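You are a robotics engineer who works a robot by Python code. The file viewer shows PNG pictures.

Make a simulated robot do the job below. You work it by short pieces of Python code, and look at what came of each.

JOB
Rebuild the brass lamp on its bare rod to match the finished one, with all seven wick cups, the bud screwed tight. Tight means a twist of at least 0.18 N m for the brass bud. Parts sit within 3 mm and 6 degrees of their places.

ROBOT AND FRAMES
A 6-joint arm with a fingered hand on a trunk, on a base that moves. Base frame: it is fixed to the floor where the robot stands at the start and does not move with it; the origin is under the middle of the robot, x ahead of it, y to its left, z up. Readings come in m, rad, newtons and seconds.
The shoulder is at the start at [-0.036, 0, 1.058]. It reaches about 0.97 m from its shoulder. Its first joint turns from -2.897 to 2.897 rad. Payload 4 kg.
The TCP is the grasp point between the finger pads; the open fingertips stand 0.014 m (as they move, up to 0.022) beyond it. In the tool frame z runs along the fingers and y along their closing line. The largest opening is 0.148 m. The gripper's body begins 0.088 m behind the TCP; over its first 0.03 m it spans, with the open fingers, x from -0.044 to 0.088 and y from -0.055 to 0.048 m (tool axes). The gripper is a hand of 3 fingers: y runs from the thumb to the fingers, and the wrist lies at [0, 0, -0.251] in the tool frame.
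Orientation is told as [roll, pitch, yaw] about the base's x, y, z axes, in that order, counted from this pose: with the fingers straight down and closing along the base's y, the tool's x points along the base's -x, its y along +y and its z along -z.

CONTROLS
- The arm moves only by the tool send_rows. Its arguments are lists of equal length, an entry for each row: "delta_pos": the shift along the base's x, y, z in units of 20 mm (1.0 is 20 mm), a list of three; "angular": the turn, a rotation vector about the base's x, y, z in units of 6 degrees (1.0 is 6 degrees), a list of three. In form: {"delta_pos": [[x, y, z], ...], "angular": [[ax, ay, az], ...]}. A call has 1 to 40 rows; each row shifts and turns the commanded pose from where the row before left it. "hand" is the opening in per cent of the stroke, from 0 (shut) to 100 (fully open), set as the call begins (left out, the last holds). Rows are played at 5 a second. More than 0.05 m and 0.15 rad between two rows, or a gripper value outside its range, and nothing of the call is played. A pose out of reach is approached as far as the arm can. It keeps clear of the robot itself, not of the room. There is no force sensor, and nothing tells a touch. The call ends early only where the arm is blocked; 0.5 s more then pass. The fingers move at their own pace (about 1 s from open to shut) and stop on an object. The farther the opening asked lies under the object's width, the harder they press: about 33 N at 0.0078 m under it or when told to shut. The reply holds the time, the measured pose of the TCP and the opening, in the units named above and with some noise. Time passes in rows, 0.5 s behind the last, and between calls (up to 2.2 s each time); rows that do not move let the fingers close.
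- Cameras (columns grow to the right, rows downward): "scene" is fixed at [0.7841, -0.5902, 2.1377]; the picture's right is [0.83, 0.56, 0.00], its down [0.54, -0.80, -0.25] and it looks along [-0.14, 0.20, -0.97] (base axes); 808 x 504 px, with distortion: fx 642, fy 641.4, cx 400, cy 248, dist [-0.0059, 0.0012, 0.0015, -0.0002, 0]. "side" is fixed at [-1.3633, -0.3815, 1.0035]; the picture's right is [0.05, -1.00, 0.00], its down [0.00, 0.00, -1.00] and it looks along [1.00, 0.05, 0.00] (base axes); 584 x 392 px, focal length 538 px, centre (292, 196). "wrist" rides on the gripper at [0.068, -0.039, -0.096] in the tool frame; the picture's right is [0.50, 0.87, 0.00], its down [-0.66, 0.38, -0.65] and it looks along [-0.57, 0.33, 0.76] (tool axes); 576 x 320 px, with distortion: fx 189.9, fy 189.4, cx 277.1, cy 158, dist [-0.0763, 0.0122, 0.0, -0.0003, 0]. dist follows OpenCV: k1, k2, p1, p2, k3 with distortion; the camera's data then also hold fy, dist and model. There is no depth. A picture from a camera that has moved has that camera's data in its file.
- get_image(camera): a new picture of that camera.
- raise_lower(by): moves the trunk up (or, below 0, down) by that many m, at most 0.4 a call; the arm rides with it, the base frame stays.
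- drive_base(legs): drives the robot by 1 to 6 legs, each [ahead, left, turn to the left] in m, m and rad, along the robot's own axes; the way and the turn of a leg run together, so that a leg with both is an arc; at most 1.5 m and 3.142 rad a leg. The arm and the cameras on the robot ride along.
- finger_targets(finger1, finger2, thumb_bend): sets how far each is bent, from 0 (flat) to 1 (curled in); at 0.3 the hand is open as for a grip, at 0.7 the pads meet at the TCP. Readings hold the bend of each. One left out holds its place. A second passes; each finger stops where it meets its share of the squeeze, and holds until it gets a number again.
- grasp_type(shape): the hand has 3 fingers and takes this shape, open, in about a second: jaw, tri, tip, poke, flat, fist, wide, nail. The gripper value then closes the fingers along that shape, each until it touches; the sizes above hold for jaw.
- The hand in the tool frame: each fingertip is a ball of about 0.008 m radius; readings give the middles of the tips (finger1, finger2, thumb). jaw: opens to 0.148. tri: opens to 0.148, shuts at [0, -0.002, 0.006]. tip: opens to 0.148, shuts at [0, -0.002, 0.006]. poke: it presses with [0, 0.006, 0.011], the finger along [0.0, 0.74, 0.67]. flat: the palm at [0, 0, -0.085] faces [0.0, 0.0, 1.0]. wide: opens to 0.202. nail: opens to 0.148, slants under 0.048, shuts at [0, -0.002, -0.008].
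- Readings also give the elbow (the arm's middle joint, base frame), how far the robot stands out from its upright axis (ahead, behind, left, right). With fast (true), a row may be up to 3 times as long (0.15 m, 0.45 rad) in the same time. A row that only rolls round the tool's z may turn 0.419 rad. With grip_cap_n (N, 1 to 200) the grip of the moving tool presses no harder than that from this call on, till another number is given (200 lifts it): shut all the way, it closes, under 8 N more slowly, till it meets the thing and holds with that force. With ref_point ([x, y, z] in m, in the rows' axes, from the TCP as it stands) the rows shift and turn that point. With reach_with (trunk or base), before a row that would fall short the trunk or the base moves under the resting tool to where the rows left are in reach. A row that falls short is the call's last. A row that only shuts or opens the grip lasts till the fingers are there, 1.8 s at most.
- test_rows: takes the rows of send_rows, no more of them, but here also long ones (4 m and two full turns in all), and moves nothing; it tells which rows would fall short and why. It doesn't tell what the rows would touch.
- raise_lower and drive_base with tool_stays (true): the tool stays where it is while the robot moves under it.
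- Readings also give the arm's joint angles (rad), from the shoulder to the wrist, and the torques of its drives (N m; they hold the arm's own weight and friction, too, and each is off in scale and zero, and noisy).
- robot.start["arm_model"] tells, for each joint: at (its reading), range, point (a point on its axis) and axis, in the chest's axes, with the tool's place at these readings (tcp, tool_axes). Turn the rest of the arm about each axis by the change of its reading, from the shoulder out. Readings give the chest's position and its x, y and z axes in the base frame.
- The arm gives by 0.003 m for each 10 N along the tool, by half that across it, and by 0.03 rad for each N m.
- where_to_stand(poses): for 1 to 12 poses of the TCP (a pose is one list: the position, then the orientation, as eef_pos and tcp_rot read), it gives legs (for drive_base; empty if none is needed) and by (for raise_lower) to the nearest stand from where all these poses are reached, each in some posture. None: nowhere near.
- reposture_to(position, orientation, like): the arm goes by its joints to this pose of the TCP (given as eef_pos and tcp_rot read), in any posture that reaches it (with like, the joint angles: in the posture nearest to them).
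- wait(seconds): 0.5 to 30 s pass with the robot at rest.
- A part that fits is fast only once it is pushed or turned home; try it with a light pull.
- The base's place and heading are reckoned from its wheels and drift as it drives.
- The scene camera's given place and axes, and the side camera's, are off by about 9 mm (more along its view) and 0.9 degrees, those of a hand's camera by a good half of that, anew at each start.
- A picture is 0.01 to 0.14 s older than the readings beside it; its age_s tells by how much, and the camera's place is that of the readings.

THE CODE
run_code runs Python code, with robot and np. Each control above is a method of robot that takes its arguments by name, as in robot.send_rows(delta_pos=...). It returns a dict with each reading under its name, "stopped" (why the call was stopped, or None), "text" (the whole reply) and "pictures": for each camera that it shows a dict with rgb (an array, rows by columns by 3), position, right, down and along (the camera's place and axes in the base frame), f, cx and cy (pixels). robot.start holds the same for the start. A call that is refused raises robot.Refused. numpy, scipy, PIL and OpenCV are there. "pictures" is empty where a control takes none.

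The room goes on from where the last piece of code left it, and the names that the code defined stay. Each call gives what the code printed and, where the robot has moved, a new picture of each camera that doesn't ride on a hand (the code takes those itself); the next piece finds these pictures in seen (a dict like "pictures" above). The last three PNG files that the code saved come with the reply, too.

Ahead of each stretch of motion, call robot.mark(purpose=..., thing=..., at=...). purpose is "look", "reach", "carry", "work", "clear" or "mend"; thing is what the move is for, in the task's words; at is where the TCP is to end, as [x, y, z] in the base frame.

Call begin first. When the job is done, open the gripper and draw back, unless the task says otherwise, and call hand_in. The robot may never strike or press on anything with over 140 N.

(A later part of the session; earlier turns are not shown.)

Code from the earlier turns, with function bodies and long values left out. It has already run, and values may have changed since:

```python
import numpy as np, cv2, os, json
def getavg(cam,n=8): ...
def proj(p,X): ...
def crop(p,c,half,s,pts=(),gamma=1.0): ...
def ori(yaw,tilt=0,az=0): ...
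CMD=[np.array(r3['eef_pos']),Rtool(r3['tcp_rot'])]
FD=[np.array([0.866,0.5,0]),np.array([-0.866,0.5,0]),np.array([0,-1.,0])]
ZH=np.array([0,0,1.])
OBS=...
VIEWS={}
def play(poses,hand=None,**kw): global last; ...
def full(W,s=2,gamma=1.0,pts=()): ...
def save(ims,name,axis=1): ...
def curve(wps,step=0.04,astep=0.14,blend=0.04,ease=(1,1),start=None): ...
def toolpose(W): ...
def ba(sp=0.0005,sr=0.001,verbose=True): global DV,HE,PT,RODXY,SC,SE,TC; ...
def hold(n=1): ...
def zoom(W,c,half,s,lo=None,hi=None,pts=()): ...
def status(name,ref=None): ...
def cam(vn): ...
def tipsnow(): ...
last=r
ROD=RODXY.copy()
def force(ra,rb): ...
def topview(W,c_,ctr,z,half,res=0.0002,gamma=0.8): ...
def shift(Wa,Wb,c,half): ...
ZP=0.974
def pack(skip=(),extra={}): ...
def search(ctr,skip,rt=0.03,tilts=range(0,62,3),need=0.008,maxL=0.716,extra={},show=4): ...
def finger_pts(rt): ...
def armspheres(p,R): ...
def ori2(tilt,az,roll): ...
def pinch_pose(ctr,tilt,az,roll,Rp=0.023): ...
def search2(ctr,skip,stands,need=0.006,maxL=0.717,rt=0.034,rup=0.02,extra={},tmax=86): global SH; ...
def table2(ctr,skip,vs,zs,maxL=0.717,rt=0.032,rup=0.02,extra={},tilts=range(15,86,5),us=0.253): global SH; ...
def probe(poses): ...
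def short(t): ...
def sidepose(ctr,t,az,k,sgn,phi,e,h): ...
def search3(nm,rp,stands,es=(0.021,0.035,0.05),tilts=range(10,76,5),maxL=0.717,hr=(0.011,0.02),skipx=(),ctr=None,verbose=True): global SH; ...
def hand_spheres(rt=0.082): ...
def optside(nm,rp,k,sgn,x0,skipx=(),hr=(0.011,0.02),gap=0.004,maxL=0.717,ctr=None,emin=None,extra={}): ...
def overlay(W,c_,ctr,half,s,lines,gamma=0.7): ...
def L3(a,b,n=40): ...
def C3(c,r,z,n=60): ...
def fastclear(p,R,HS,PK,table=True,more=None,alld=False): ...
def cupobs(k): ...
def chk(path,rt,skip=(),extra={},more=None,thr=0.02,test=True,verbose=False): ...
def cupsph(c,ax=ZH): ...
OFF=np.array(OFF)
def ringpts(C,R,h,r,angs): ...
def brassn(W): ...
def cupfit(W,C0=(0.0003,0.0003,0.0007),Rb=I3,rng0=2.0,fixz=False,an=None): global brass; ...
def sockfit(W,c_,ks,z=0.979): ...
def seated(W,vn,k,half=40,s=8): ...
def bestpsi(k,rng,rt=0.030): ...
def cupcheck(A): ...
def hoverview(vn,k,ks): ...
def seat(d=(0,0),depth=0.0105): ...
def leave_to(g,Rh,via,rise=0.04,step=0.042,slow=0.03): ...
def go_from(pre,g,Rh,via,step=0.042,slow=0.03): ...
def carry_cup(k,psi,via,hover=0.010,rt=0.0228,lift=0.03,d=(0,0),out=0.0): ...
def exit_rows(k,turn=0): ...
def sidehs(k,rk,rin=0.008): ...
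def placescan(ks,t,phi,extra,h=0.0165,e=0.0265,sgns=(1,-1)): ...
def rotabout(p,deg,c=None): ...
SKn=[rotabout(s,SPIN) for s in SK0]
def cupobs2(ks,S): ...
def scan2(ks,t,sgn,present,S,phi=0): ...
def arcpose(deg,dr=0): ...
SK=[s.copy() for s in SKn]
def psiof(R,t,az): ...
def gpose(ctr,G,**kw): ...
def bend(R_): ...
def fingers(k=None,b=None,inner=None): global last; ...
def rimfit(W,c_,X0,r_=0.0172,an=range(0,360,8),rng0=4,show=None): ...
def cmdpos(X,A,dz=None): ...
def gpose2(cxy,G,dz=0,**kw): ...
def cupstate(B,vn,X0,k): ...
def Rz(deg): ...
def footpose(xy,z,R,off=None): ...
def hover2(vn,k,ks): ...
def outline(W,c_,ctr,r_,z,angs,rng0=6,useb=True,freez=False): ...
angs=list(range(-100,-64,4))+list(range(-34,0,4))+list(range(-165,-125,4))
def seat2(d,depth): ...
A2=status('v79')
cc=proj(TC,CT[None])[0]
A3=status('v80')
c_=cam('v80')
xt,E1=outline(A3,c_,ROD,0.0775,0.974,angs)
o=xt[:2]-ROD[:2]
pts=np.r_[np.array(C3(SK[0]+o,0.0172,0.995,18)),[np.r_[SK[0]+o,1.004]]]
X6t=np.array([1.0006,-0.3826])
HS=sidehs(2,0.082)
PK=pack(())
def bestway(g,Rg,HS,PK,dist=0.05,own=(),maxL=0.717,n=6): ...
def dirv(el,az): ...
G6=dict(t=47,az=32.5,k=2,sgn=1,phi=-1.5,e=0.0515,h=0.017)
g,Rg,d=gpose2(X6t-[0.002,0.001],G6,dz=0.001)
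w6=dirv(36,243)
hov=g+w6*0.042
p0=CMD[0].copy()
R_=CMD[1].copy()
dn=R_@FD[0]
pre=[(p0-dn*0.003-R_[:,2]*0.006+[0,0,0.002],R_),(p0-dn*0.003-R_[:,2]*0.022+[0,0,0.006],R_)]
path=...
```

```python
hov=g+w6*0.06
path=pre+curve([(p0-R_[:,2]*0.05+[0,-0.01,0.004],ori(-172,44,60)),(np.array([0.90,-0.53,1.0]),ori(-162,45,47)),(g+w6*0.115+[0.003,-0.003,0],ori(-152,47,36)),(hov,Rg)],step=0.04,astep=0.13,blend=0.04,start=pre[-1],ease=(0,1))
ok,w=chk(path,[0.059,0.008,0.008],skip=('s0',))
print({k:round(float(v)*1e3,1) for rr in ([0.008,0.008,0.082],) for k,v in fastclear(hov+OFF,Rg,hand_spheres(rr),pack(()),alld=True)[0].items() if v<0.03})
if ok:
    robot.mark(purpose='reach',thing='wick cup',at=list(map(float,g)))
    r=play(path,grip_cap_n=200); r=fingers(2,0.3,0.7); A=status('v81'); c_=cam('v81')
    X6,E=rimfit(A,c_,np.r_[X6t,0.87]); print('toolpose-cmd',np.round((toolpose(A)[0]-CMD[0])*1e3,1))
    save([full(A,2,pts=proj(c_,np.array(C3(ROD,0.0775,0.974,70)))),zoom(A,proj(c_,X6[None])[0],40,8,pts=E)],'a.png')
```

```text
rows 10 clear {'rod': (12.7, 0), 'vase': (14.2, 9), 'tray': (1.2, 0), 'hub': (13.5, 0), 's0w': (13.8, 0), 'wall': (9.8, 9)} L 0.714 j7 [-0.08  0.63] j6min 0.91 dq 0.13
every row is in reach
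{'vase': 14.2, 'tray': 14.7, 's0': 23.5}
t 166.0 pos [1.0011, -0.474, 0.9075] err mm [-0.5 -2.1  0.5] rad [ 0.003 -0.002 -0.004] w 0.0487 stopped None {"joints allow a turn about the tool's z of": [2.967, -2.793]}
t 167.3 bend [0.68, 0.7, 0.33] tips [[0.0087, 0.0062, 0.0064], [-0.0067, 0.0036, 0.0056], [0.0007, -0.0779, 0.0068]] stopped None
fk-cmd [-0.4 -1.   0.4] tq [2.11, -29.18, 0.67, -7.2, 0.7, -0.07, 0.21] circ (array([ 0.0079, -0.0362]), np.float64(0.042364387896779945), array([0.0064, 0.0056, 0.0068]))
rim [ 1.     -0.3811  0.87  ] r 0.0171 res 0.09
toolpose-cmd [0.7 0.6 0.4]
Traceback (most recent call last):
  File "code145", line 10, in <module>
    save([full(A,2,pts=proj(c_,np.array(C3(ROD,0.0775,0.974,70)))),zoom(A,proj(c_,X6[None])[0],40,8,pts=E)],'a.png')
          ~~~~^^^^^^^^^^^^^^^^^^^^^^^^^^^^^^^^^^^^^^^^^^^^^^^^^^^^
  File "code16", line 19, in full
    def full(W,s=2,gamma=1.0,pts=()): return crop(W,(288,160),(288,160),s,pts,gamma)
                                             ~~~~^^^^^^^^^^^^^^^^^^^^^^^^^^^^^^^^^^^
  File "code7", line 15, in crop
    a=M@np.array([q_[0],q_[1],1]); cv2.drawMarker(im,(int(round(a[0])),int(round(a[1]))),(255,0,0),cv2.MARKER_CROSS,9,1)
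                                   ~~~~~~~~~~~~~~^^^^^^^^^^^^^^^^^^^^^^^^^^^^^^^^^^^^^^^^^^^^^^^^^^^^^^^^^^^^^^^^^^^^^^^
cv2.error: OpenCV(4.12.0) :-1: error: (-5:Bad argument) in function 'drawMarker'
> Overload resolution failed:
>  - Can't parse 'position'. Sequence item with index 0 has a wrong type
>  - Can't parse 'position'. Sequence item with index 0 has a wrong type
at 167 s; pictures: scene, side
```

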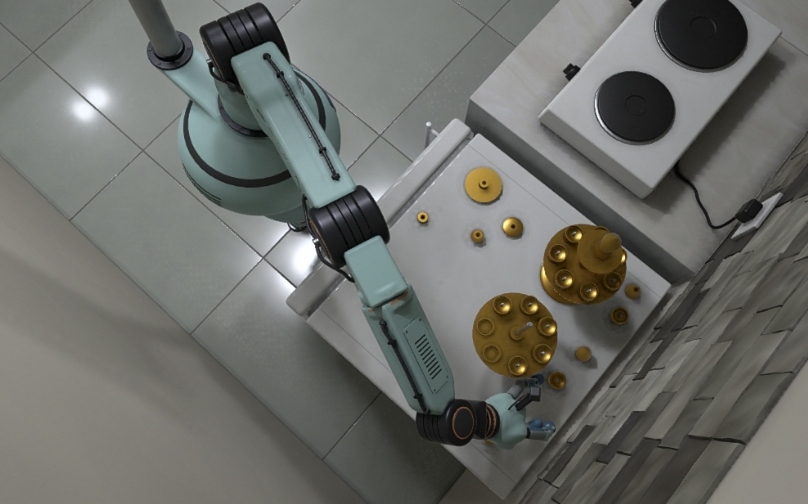

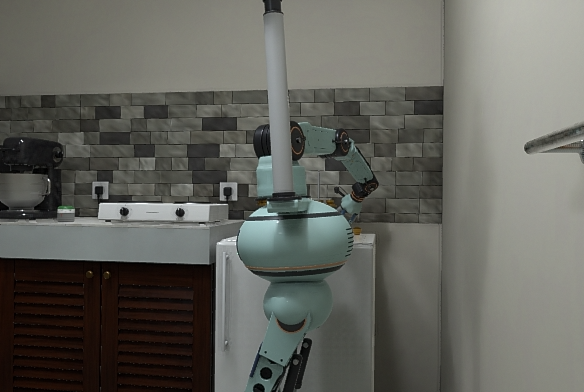

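```python
_crop=crop
def crop(p,c,half,s,pts=(),gamma=1.0): return _crop(p,c,half,s,[q_ for q_ in pts if np.all(np.abs(q_[:2])<2000)],gamma)
_zoom=zoom
def zoom(W,c,half,s,lo=None,hi=None,pts=()): return _zoom(W,c,half,s,lo,hi,[q_ for q_ in pts if np.all(np.abs(q_[:2])<2000)])
c6=cmdpos(X6,A)-[0.0005,0.0005,0]
g,Rg,d=gpose2(c6,G6,dz=0.0007)
OBS['cup6']=(c6[:2]+OFF[:2],)+OBS['cup6'][1:]; OBS['cup6w']=(c6[:2]+OFF[:2],)+OBS['cup6w'][1:]
path=[(g+w6*s,Rg) for s in (0.05,0.034,0.02,0.009,0.003,0.0)]
ok,w=chk(path,[0.008,0.008,0.082])
if ok and w>0.001:
    r0=last; r=play(path,grip_cap_n=10); print('force',force(r0,r),r['fingertips']); A=status('v82'); c_=cam('v82')
    X,E,ct=cupstate(A,'v82',X6,2)
    save([full(A,2),zoom(A,proj(c_,X[None])[0],50,6,pts=E)],'a.png')
```

```text
rows 6 clear {'cup6': (1.7, 3), 'cup6w': (15.1, 3), 'vase': (14.1, 0), 'tray': (7.7, 5), 's1': (16.8, 5), 's0': (16.1, 4), 'table': (1.9, 5)} L 0.7124 j7 [-0.07 -0.03] j6min 0.85 dq 0.02
every row is in reach
t 168.8 pos [1.025, -0.4268, 0.8709] err mm [ 1.1  0.4 -0.5] rad [ 0.002  0.    -0.006] w 0.0781 stopped None {"joints allow a turn about the tool's z of": [2.967, -2.967]}
force [ 0.3  0.2 -0.2] [[0.0081, 0.0047, 0.0058], [-0.0067, 0.0036, 0.0056], [0.0001, -0.0882, 0.0044]]
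fk-cmd [1.6 0.1 1.1] tq [2.49, -29.38, 0.5, -6.84, 0.75, -0.09, 0.14] circ (array([ 0.0041, -0.0418]), np.float64(0.046621911529190964), array([0.0058, 0.0056, 0.0044]))
rim [ 1.0002 -0.3815  0.87  ] r 0.0173 res 0.13
cup in tool [ -2.5 -50.8   5.3] along/across finger [50.8 -2.5] tip R [ 9.4  7.6 88.2]
at 169 s; pictures: scene, side, a.png
```

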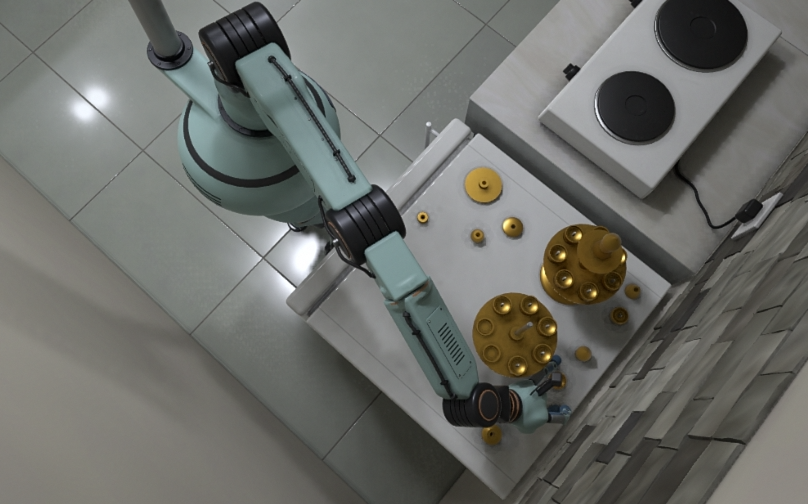

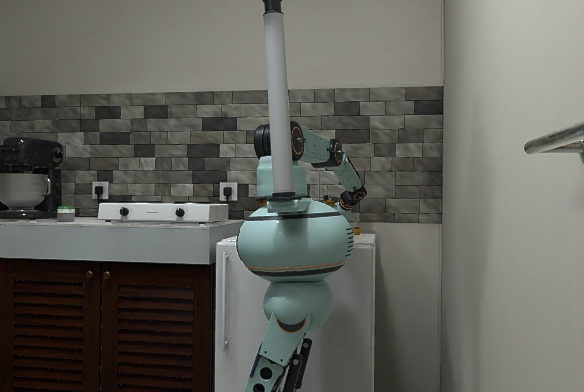

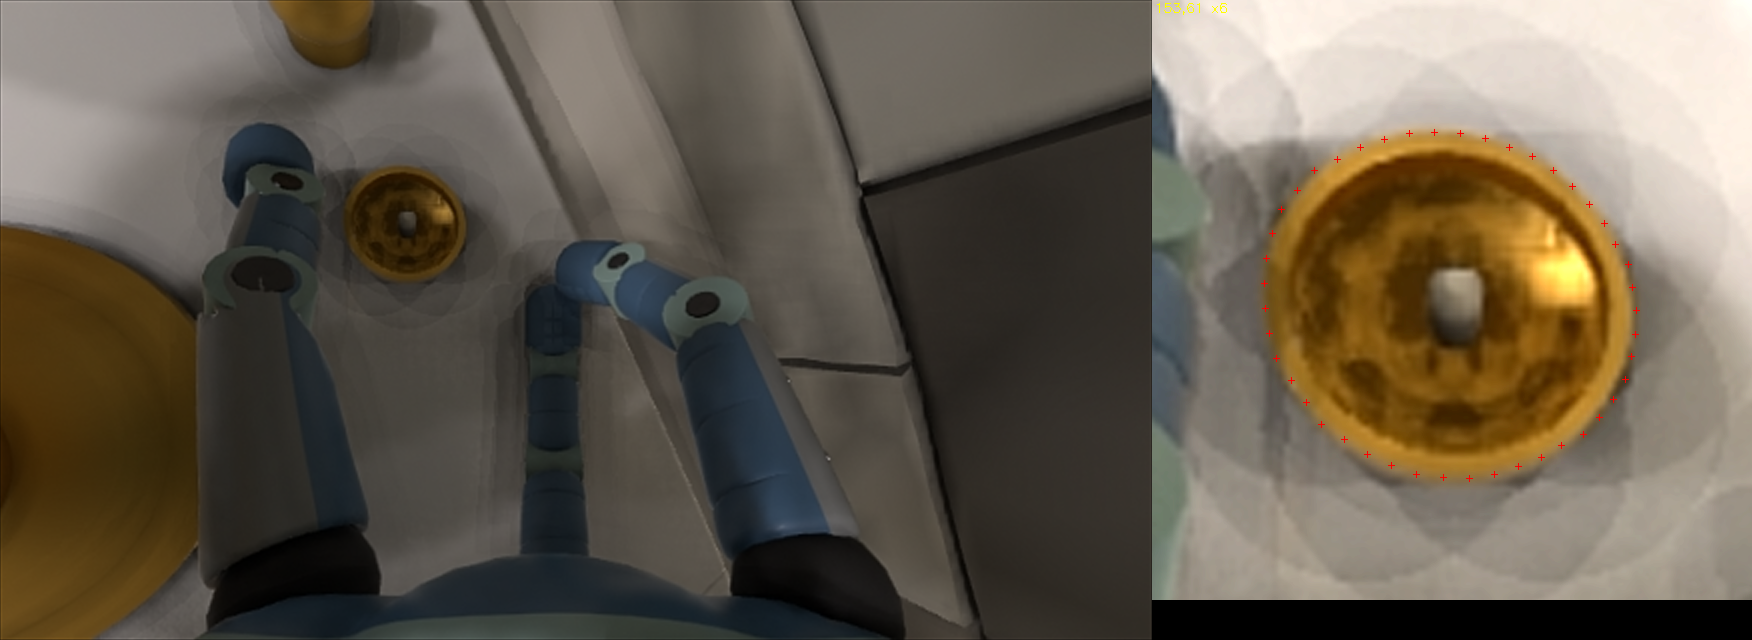

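```python
def offline(ct,k,R):
    "offset of the cup from the finger's line: horizontal across it, and vertical (base axes)"
    tip=np.array(last['fingertips'][k]); e=R@(ct-np.r_[FD[k][:2]*(ct@FD[k]),0.0062]); dl=R@FD[k]; hz=np.cross(ZH,dl); hz/=np.linalg.norm(hz)
    print('across mm',round(e@hz*1e3,1),'vertical',round(e[2]*1e3,1)); return hz*(e@hz)
dv=offline(ct,2,Rg)
r=play([(CMD[0]+dv,Rg)])
r=fingers(2,0.425); B=status('v83'); X2,E,ct=cupstate(B,'v83',X-d*0.012,2); dv=offline(ct,2,Rg)
save([full(B,2),zoom(B,proj(cam('v83'),X2[None])[0],50,6,pts=E)],'a.png')
```

```text
across mm 2.3 vertical -1.3
t 169.3 pos [1.0235, -0.4275, 0.871] err mm [ 1.5  1.  -0.4] rad [ 0.003 -0.003 -0.006] w 0.0781 stopped None {"joints allow a turn about the tool's z of": [2.967, -2.967]}
t 170.6 bend [0.69, 0.7, 0.31] tips [[0.0081, 0.0047, 0.0058], [-0.0067, 0.0036, 0.0056], [-0.0001, -0.0908, 0.0017]] stopped None
fk-cmd [ 1.5  0.1 -0.4] tq [1.65, -29.48, 0.3, -7.12, 0.72, 0.0, 0.24] circ (array([ 0.0042, -0.0431]), np.float64(0.04792615872895213), array([0.0058, 0.0056, 0.0017]))
rim [ 1.0063 -0.3939  0.8702] r 0.0167 res 0.35
cup in tool [ -1.8 -36.9   4.6] along/across finger [36.9 -1.8] tip R [ 9.4  7.6 90.8]
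across mm 2.4 vertical -0.2
at 171 s; pictures: scene, side, a.png
```

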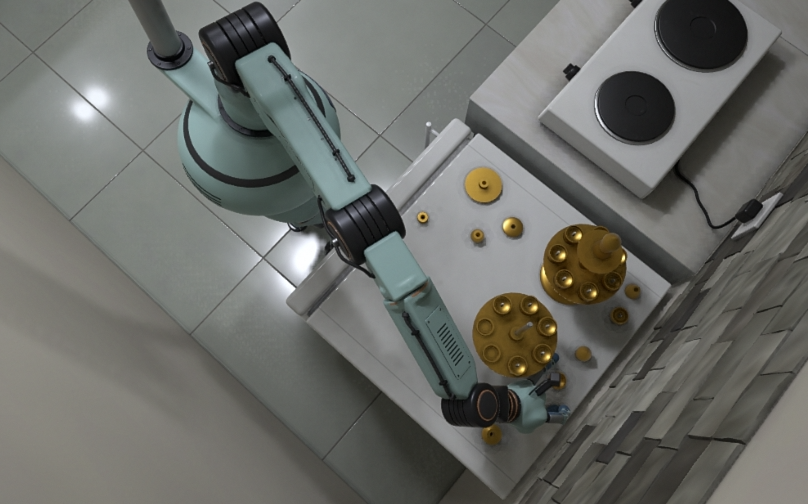

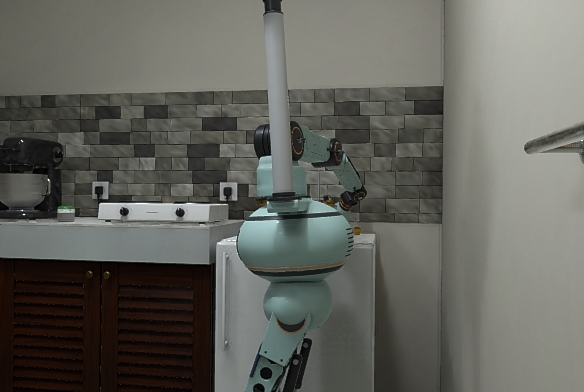

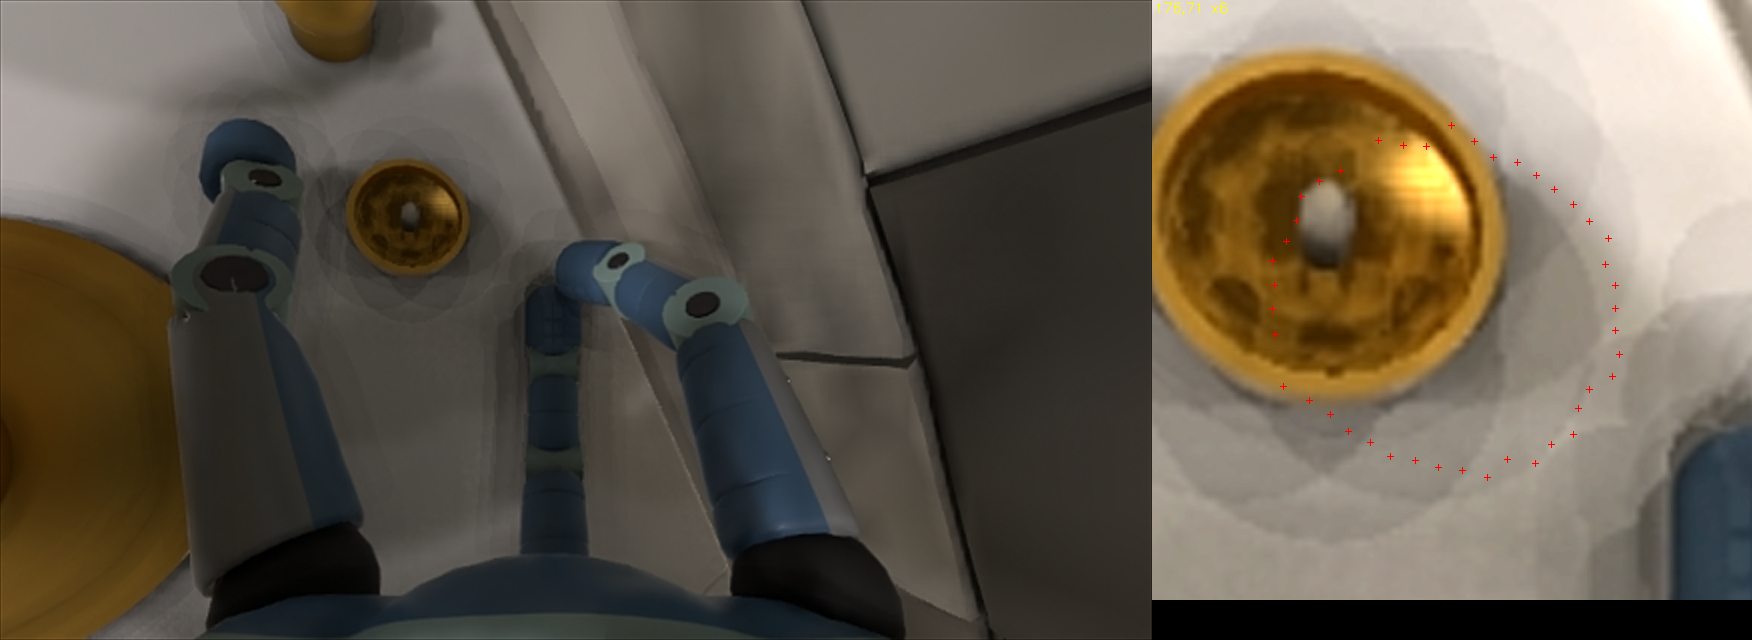

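```python
X2,E,ct=cupstate(B,'v83',X,2); dv=offline(ct,2,Rg)
print(np.round(tipsnow(),4)); print(last['text'])
B1=getavg('wrist',4)
tp=proj(TC,np.array(last['fingertips']))
save([crop(VIEWS['v81'],(140,140),(90,140),3),crop(VIEWS['v82'],(140,140),(90,140),3),crop(B1,(140,140),(90,140),3,pts=tp)],'a.png')
```

```text
rim [ 1.0004 -0.3811  0.87  ] r 0.0172 res 0.1
cup in tool [ -0.4 -50.8   6.1] along/across finger [50.8 -0.4] tip R [ 9.4  7.6 90.8]
across mm 0.4 vertical -0.2
[[ 0.0085  0.0054  0.007 ]
 [-0.0066  0.0044  0.0069]
 [ 0.0007 -0.0912  0.0032]]
t: 170.6
eef_pos: [1.0235, -0.4275, 0.871]
tcp_rot: [0.023, 0.824, -2.542]
width: 0.0807
shape: fingers
bend: [0.69, 0.7, 0.31]
fingertips: [[0.0081, 0.0047, 0.0058], [-0.0067, 0.0036, 0.0056], [-0.0001, -0.0908, 0.0017]]
joint angles: [1.806, 1.489, 0.0, 0.578, 1.051, 0.845, -0.04]
joint torques: [1.65, -29.48, 0.3, -7.12, 0.72, 0.0, 0.24]
elbow: [0.5733, -0.3932, 1.1634]
trunk travel left (down, up): [-0.315, 0.002]
robot x, y, heading: [0.2289, -0.2344, 1.405]
stands out: [0.26, 0.26, 0.365, 0.843]
chest position: [0.2216, -0.2742, 1.1698]
chest axes: [[0.1646, 0.9838, -0.0715], [-0.9863, 0.1651, 0.0], [0.0118, 0.0705, 0.9974]]
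at 171 s; pictures: scene, side, a.png
```

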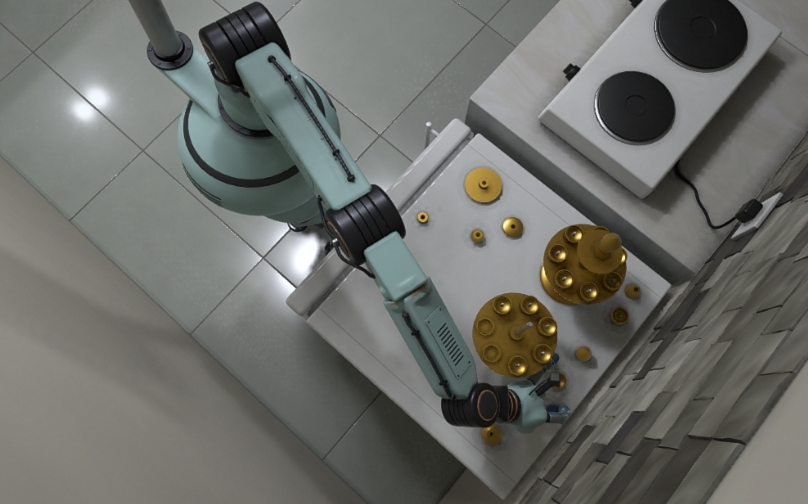

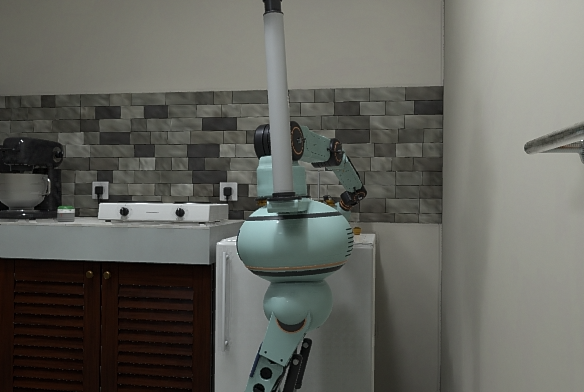

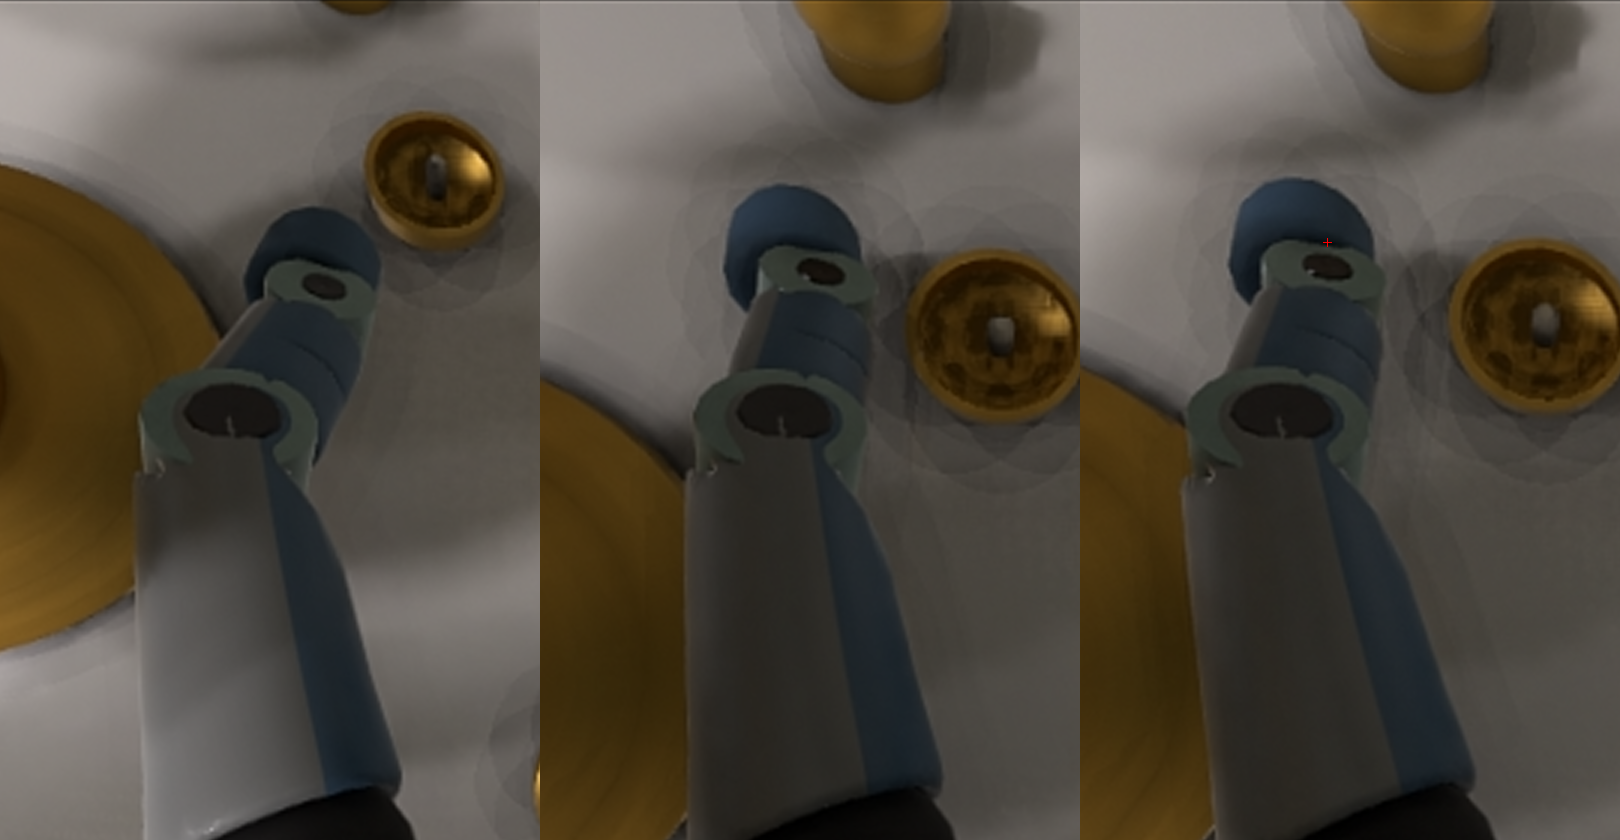

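```python
r=play(hold(),grip_cap_n=200); print(r['bend'],r['fingertips']); B=status('v84')
Rth=-r['fingertips'][2][1]; Xg=X2-d*max(0,0.0508-(Rth-0.025))
X3,E,ct=cupstate(B,'v84',Xg,2); dv=offline(ct,2,Rg)
save([full(B,2),zoom(B,proj(cam('v84'),X3[None])[0],50,6,pts=E)],'a.png')
```

```text
t 171.3 pos [1.0235, -0.4275, 0.871] err mm [ 1.5  1.  -0.4] rad [ 0.005 -0.001 -0.002] w 0.0521 stopped None {"joints allow a turn about the tool's z of": [2.967, -2.967]}
[0.69, 0.7, 0.42] [[0.0081, 0.0047, 0.0058], [-0.0067, 0.0036, 0.0056], [0.0004, -0.0619, 0.0059]]
fk-cmd [ 1.5  0.1 -0.4] tq [2.13, -29.72, 0.45, -7.32, 0.69, -0.07, 0.25] circ (array([ 0.0031, -0.0285]), np.float64(0.033540964470098904), array([0.0058, 0.0056, 0.0059]))
rim [ 1.0085 -0.3942  0.8703] r 0.0172 res 0.08
cup in tool [ -0.7 -35.4   5.7] along/across finger [35.4 -0.7] tip R [ 9.4  7.6 61.9]
across mm 0.8 vertical -0.2
at 171 s; pictures: scene, side, a.png
```

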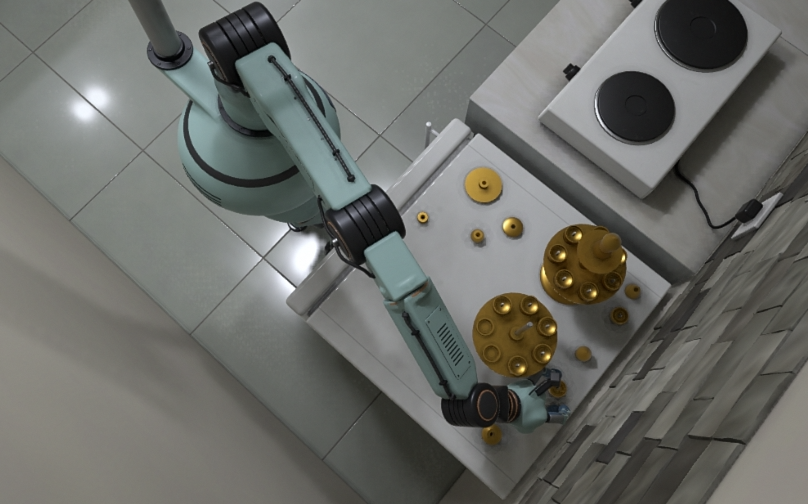

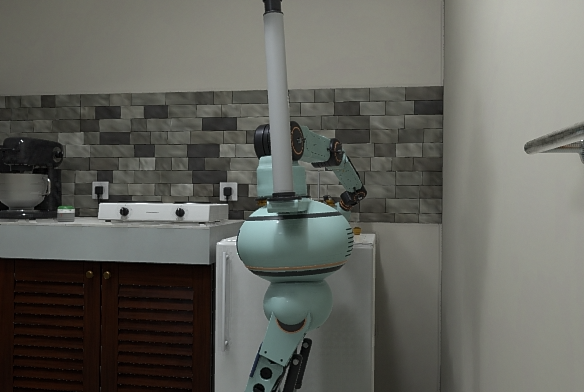

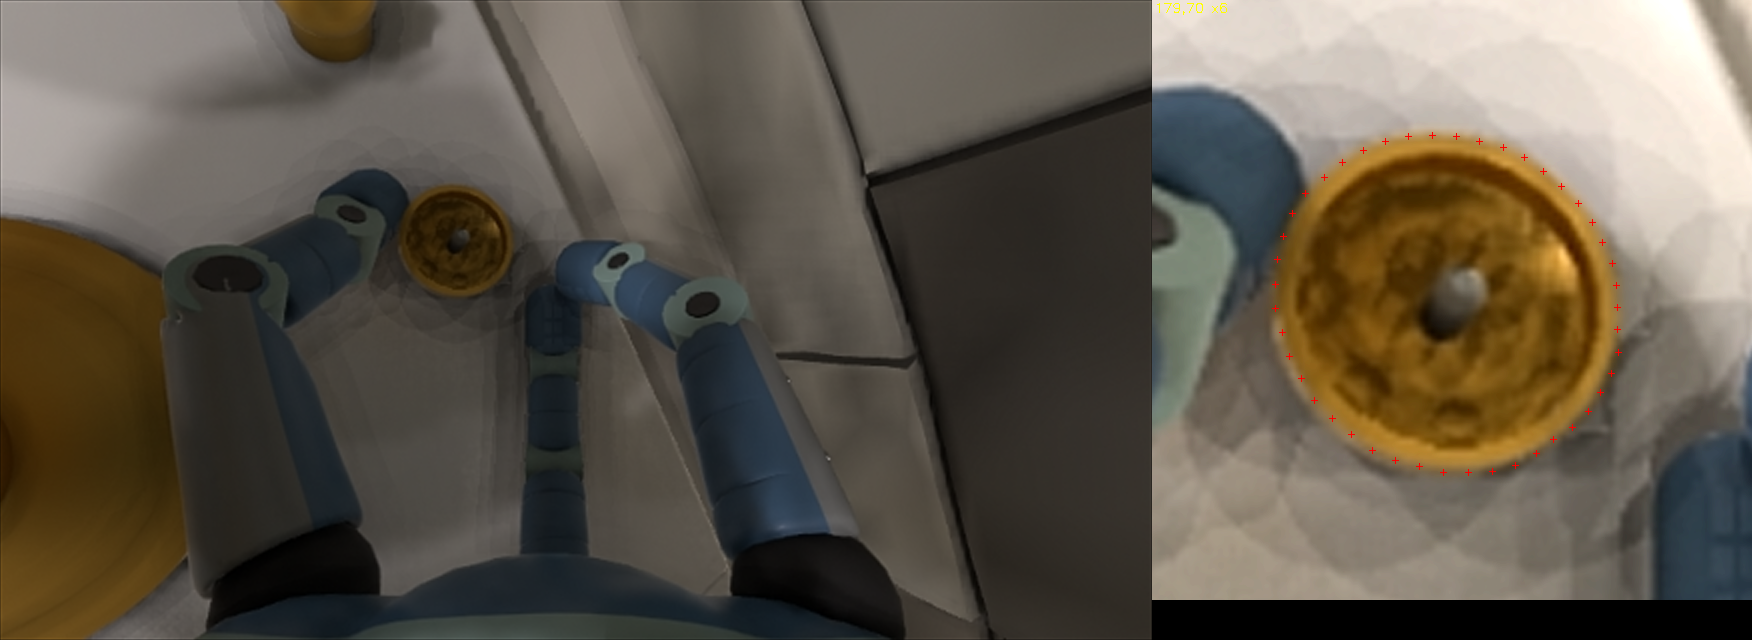

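```python
r=fingers(2,0.527)
robot.mark(purpose='carry',thing='wick cup',at=[0.84,-0.41,1.0])
B=status('v85'); X4,E,ct=cupstate(B,'v85',X3-d*0.017,2); dv=offline(ct,2,Rg)
cc=proj(TC,(0.02*FD[2]+0.004*ZH)[None])[0]; ims=[zoom(B,cc,50,7,pts=E)]
if np.linalg.norm(dv)<0.003:
    p0=CMD[0].copy(); R_=CMD[1].copy()
    r=play([(p0,R_),(p0,R_),(p0+[0,-0.001,0.004],R_),(p0+[-0.004,-0.009,0.011],R_)]); print(r['bend'],r['fingertips'])
    B2=status('v86'); X5_,E,ct2=cupstate(B2,'v86',X4+[-0.004,-0.009,0.011],2); ims.append(zoom(B2,cc,50,7))
save(ims,'a.png')
```

```text
t 172.7 bend [0.69, 0.7, 0.54] tips [[0.0081, 0.0047, 0.0058], [-0.0066, 0.0057, 0.0052], [-0.0001, -0.0397, 0.007]] stopped None
fk-cmd [ 1.4  0.3 -0.4] tq [2.02, -29.9, 0.3, -6.88, 0.79, -0.1, 0.08] circ (array([-0.0007, -0.0166]), np.float64(0.02308316104794014), array([0.0058, 0.0052, 0.007 ]))
rim [ 1.0178 -0.4103  0.8706] r 0.0173 res 0.09
cup in tool [ -1.4 -16.8   5. ] along/across finger [16.8 -1.4] tip R [ 9.4  8.6 39.7]
across mm 1.8 vertical -0.2
t 173.9 pos [1.0176, -0.438, 0.8815] err mm [-0.4 -0.5 -0.9] rad [ 0.005 -0.001 -0.002] w 0.0305 stopped None {"joints allow a turn about the tool's z of": [2.967, -2.967]}
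[0.7, 0.7, 0.52] [[0.0073, 0.0044, 0.0058], [-0.0072, 0.0047, 0.0048], [0.0002, -0.0415, 0.0062]]
fk-cmd [ 0.3 -0.1 -0.5] tq [1.83, -29.11, 0.55, -7.81, 0.67, 0.1, 0.3] circ (array([-0.0004, -0.0179]), np.float64(0.023602201324099303), array([0.0058, 0.0048, 0.0062]))
rim [ 1.0117 -0.4195  0.8816] r 0.0172 res 0.11
cup in tool [ -1.8 -17.9   4.8] along/across finger [17.9 -1.8] tip R [ 8.5  8.6 41.5]
at 174 s; pictures: scene, side, a.png
```

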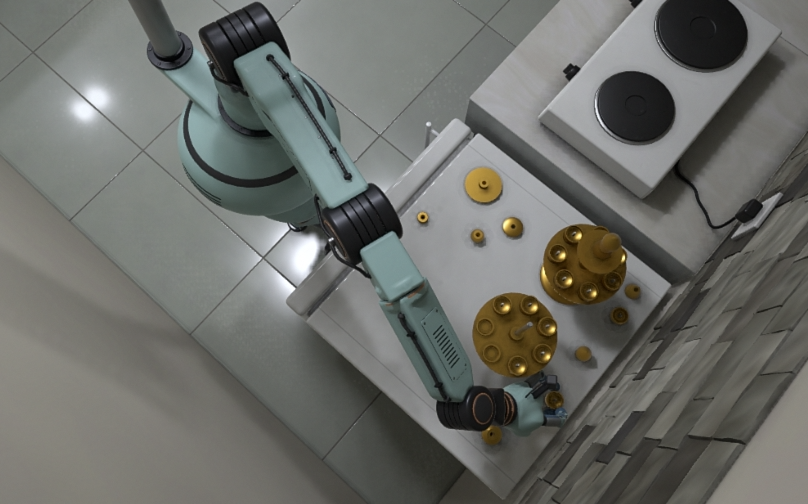

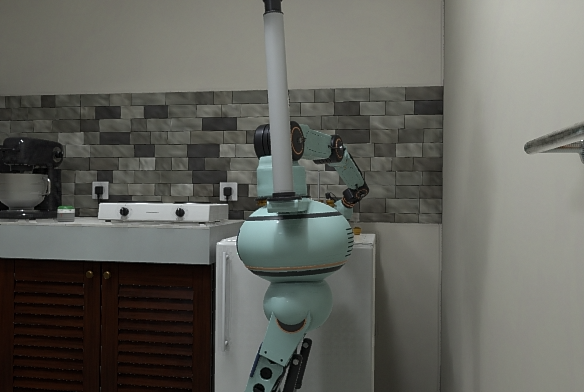

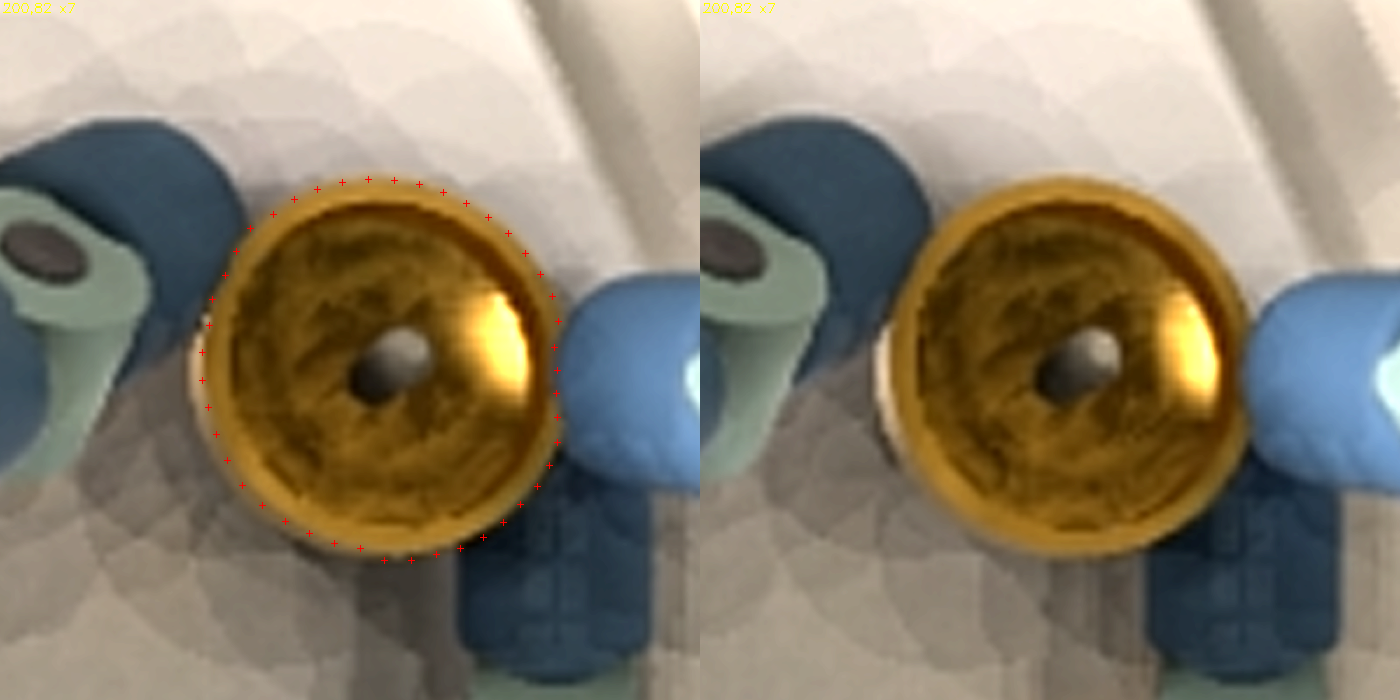

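```python
for k in ('cup6','cup6w'): OBS.pop(k,None)
DN=Rg.T@-ZH; CT=np.array([-0.0017,-0.0178,0.0050]); FT=CT+DN*0.0165; CSs=cupsph(CT,DN)
OFF2=np.array([0.0012,0.0008,-0.0005])
for daz in (-16,-12,-8,-4,0):
    p_,Rp=footpose(SK[6],ZP,Rz(daz)@Rg); print(daz,fastclear(p_+OFF,Rp,hand_spheres([0.008,0.008,0.054]),pack(('tray',))))
Rp=Rz(-8)@Rg; tgt,_=footpose(SK[6],ZP+0.010,Rp); f0=CMD[0]+OFF2+Rg@FT
path=curve([footpose((0.985,-0.475),0.895,Rg),footpose((0.945,-0.51),0.985,Rz(-2)@Rg),footpose((0.875,-0.475),1.015,Rz(-6)@Rg),(tgt+[0,0,0.016],Rp)],step=0.036,astep=0.12,blend=0.035)+[(tgt+[0,0,0.006],Rp),(tgt,Rp)]
ok,w=chk(path,[0.008,0.008,0.042],more=CSs,skip=('table',))
if ok and w>0.004:
    robot.mark(purpose='carry',thing='wick cup',at=list(map(float,tgt-[0,0,0.01])))
    r=play(path); print(r['fingertips']); A,dd=hover2('v87',6,(5,))
```

```text
-16 (np.float64(0.01318066017264984), 'hub', np.float64(0.5199288047226406), np.float64(0.12643699079173912))
-12 (np.float64(0.015322752245415693), 's0', np.float64(0.5303211739952621), np.float64(0.12643699079173912))
-8 (np.float64(0.013770519230726311), 's0', np.float64(0.5413339822396557), np.float64(0.12643699079173912))
-4 (np.float64(0.012241732952529793), 's0', np.float64(0.5528781623192622), np.float64(0.12643699079173912))
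0 (np.float64(0.010747311849473733), 's0', np.float64(0.5648666682869403), np.float64(0.12643699079173912))
rows 12 clear {'vase': (12.5, 1), 'tray': (5.5, 11), 's0': (15.1, 0)} L 0.7089 j7 [-0.54 -0.07] j6min 0.71 dq 0.21
every row is in reach
t 176.8 pos [0.8605, -0.4422, 1.0058] err mm [-0.4  0.1 -0.2] rad [ 0.     0.004 -0.001] w 0.0305 stopped None {"joints allow a turn about the tool's z of": [3.491, -2.443]}
[[0.0073, 0.0044, 0.0058], [-0.0072, 0.0047, 0.0048], [0.0002, -0.0415, 0.0062]]
fk-cmd [ 0.3  1.2 -0.4] tq [2.19, -22.5, 0.46, -6.06, 0.53, 0.48, 0.26] circ (array([-0.0004, -0.0179]), np.float64(0.023602201324099303), array([0.0058, 0.0048, 0.0062]))
rings [[-1.1, -0.3]]
foot-socket [-1.1  1.2] 0.9847 toolpose-cmd [0.2 2.  0.2]
at 177 s; pictures: scene, side, a.png
```

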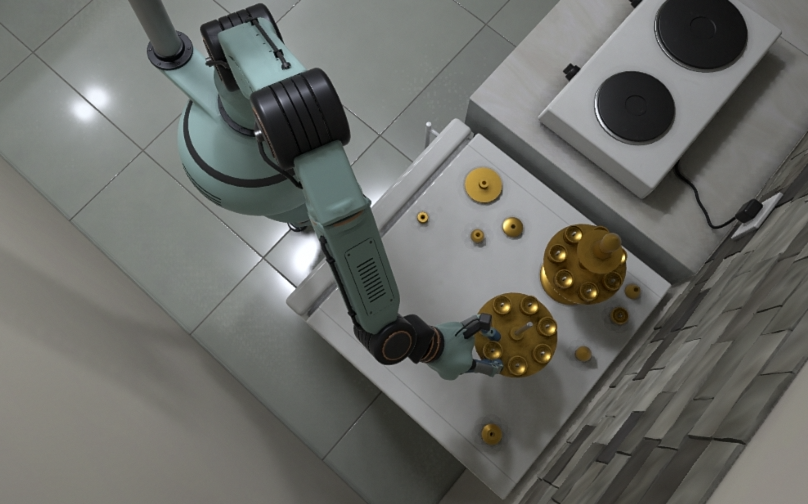

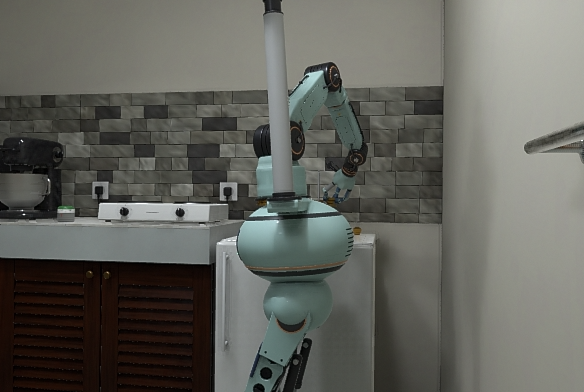

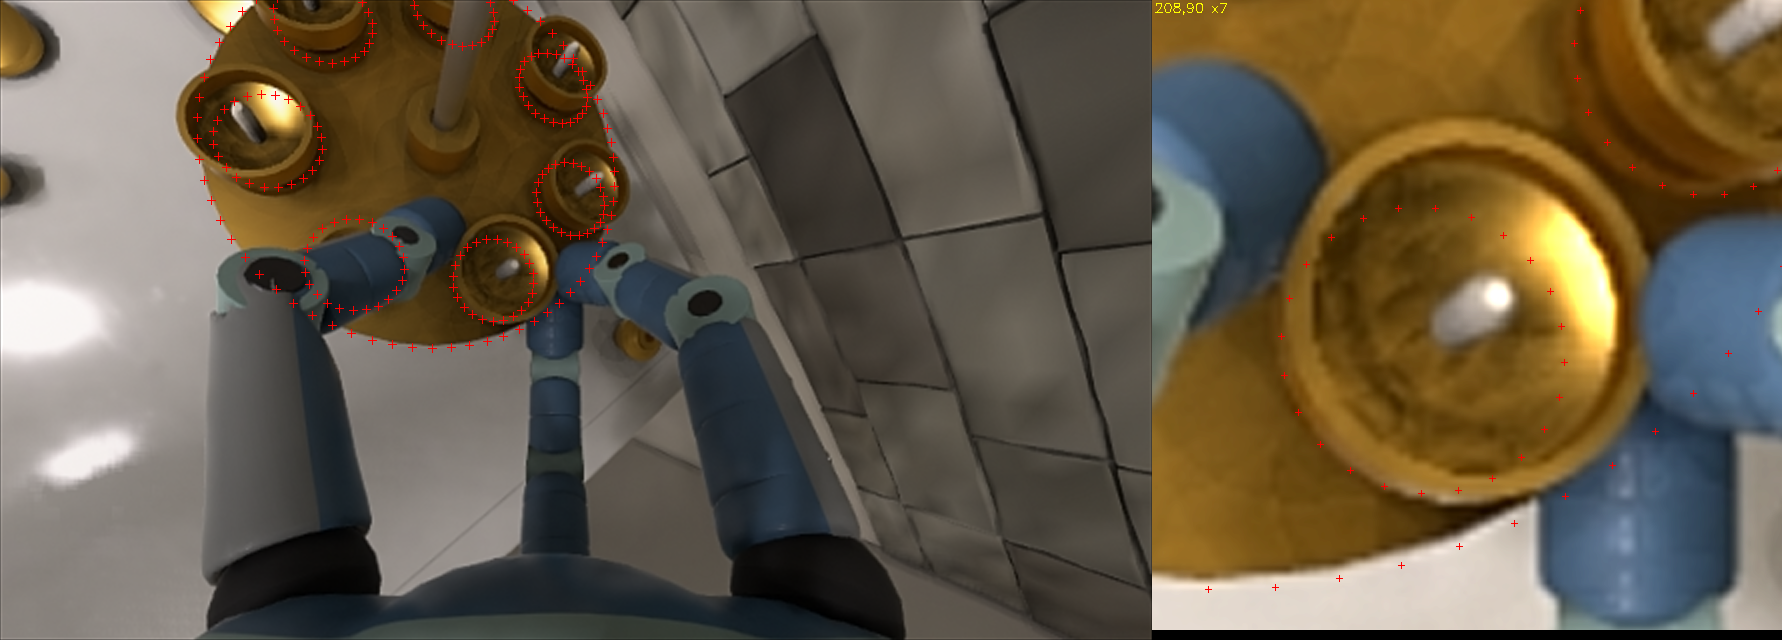

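```python
c_=cam('v87')
xt,E1=outline(A,c_,ROD,0.0768,0.974,list(range(-190,-165,3))+list(range(-150,-118,3))+list(range(-40,-25,3)),rng0=4)
xh,E2=outline(A,c_,ROD,0.012,0.9945,range(150,330,12),rng0=2,useb=False)
def tvrings(A,c_,o=(0,0),z=0.979):
    tv=topview(A,c_,ROD,z,0.09,res=0.0002)
    for X_ in np.concatenate([C3(SK[j]+o,0.0158,z,24) for j in range(7)]):
        cv2.circle(tv,(int((X_[0]-ROD[0]+0.09)/0.0002),int((ROD[1]+0.09-X_[1])/0.0002)),2,(255,0,0),-1)
    return tv
tv2=topview(A,c_,ROD,0.995,0.09,res=0.0002)
for X_ in np.concatenate([C3(SK[j],0.0172,0.995,24) for j in range(7)]+[C3(ROD,0.012,0.995,24)]): cv2.circle(tv2,(int((X_[0]-ROD[0]+0.09)/0.0002),int((ROD[1]+0.09-X_[1])/0.0002)),2,(255,0,0),-1)
save([tvrings(A,c_),tv2],'a.png')
```

```text
ctr off [-0.4  0.7 -0. ] res 0.11
ctr off [-0.5  0.5  0. ] res 0.05
at 177 s; pictures: a.png
```

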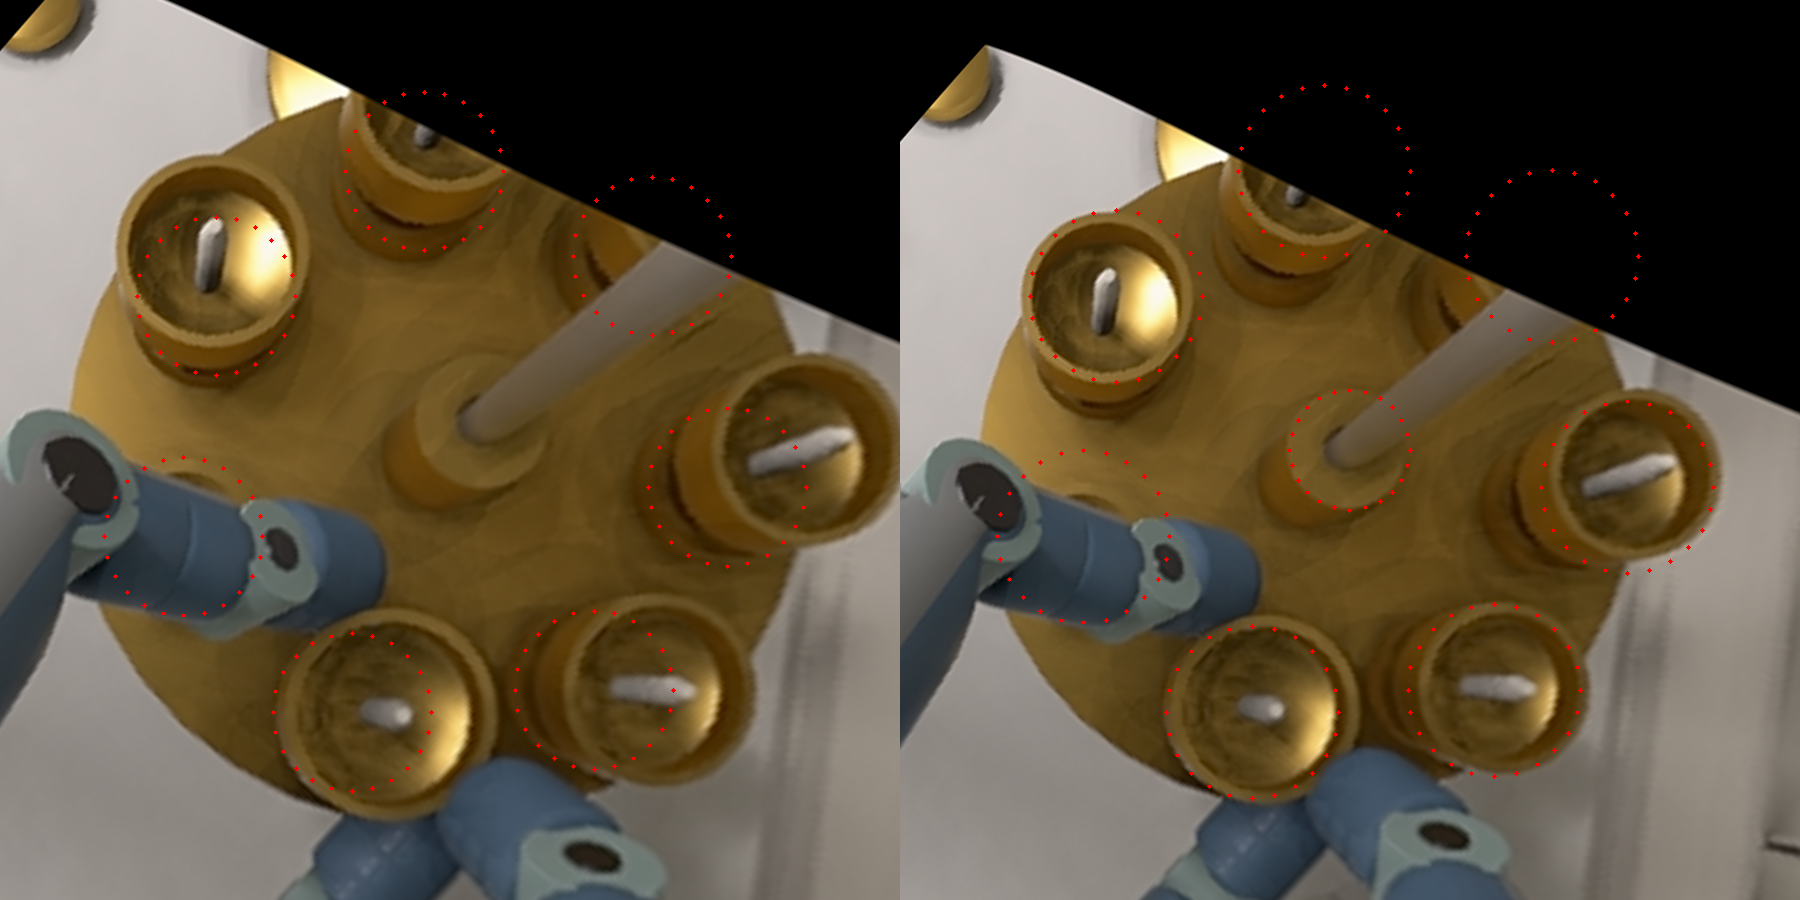

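```python
SK=[rotabout(s,1.7) for s in SKn]; OBS.update(cupobs2([0,1,2,3,4],SK))
F=seat2((0.0026,-0.0019),0.0098); A2=status('v88'); cc=proj(TC,CT[None])[0]; ims=[zoom(A,cc,45,6),zoom(A2,cc,45,6)]
if np.linalg.norm(F)<4:
    robot.mark(purpose='clear',thing='wick cup',at=list(map(float,CMD[0]-CMD[1][:,2]*0.04)))
    r=fingers(2,0.46); A3=status('v89'); c_=cam('v89')
    xt,E1=outline(A3,c_,ROD,0.0768,0.974,list(range(-190,-165,3))+list(range(-150,-118,3))+list(range(-40,-25,3)),rng0=4)
    o=xt[:2]-ROD[:2]; pts=np.r_[np.array(C3(SK[6]+o,0.0172,0.995,18)),[np.r_[SK[6]+o,1.004]]]
    ims.append(zoom(A3,cc,45,6,pts=proj(c_,pts)))
save(ims,'a.png')
```

```text
t 177.9 pos [0.8638, -0.4439, 0.9947] err mm [ 0.3  0.3 -1.5] rad [ 0.     0.004 -0.001] w 0.0305 stopped None {"joints allow a turn about the tool's z of": [3.491, -2.443]}
force [-0.5  0.7 -1. ] [[0.0073, 0.0044, 0.0058], [-0.0072, 0.0047, 0.0048], [0.0002, -0.0415, 0.0062]]
fk-cmd [ 0.5 -0.8 -0.7] tq [2.23, -23.93, 0.49, -6.46, 0.7, 0.31, 0.22] circ (array([-0.0004, -0.0179]), np.float64(0.023602201324099303), array([0.0058, 0.0048, 0.0062]))
t 178.8 bend [0.7, 0.69, 0.45] tips [[0.0073, 0.0044, 0.0058], [-0.0083, 0.0039, 0.0077], [0.0002, -0.0536, 0.0065]] stopped None
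fk-cmd [ 0.5 -1.   0. ] tq [1.68, -23.26, 0.54, -6.15, 0.53, 0.33, 0.22] circ (array([ 0.0004, -0.0242]), np.float64(0.029409800531967546), array([0.0058, 0.0077, 0.0065]))
ctr off [-0.2  1.3 -0. ] res 0.21
at 179 s; pictures: scene, side, a.png
```

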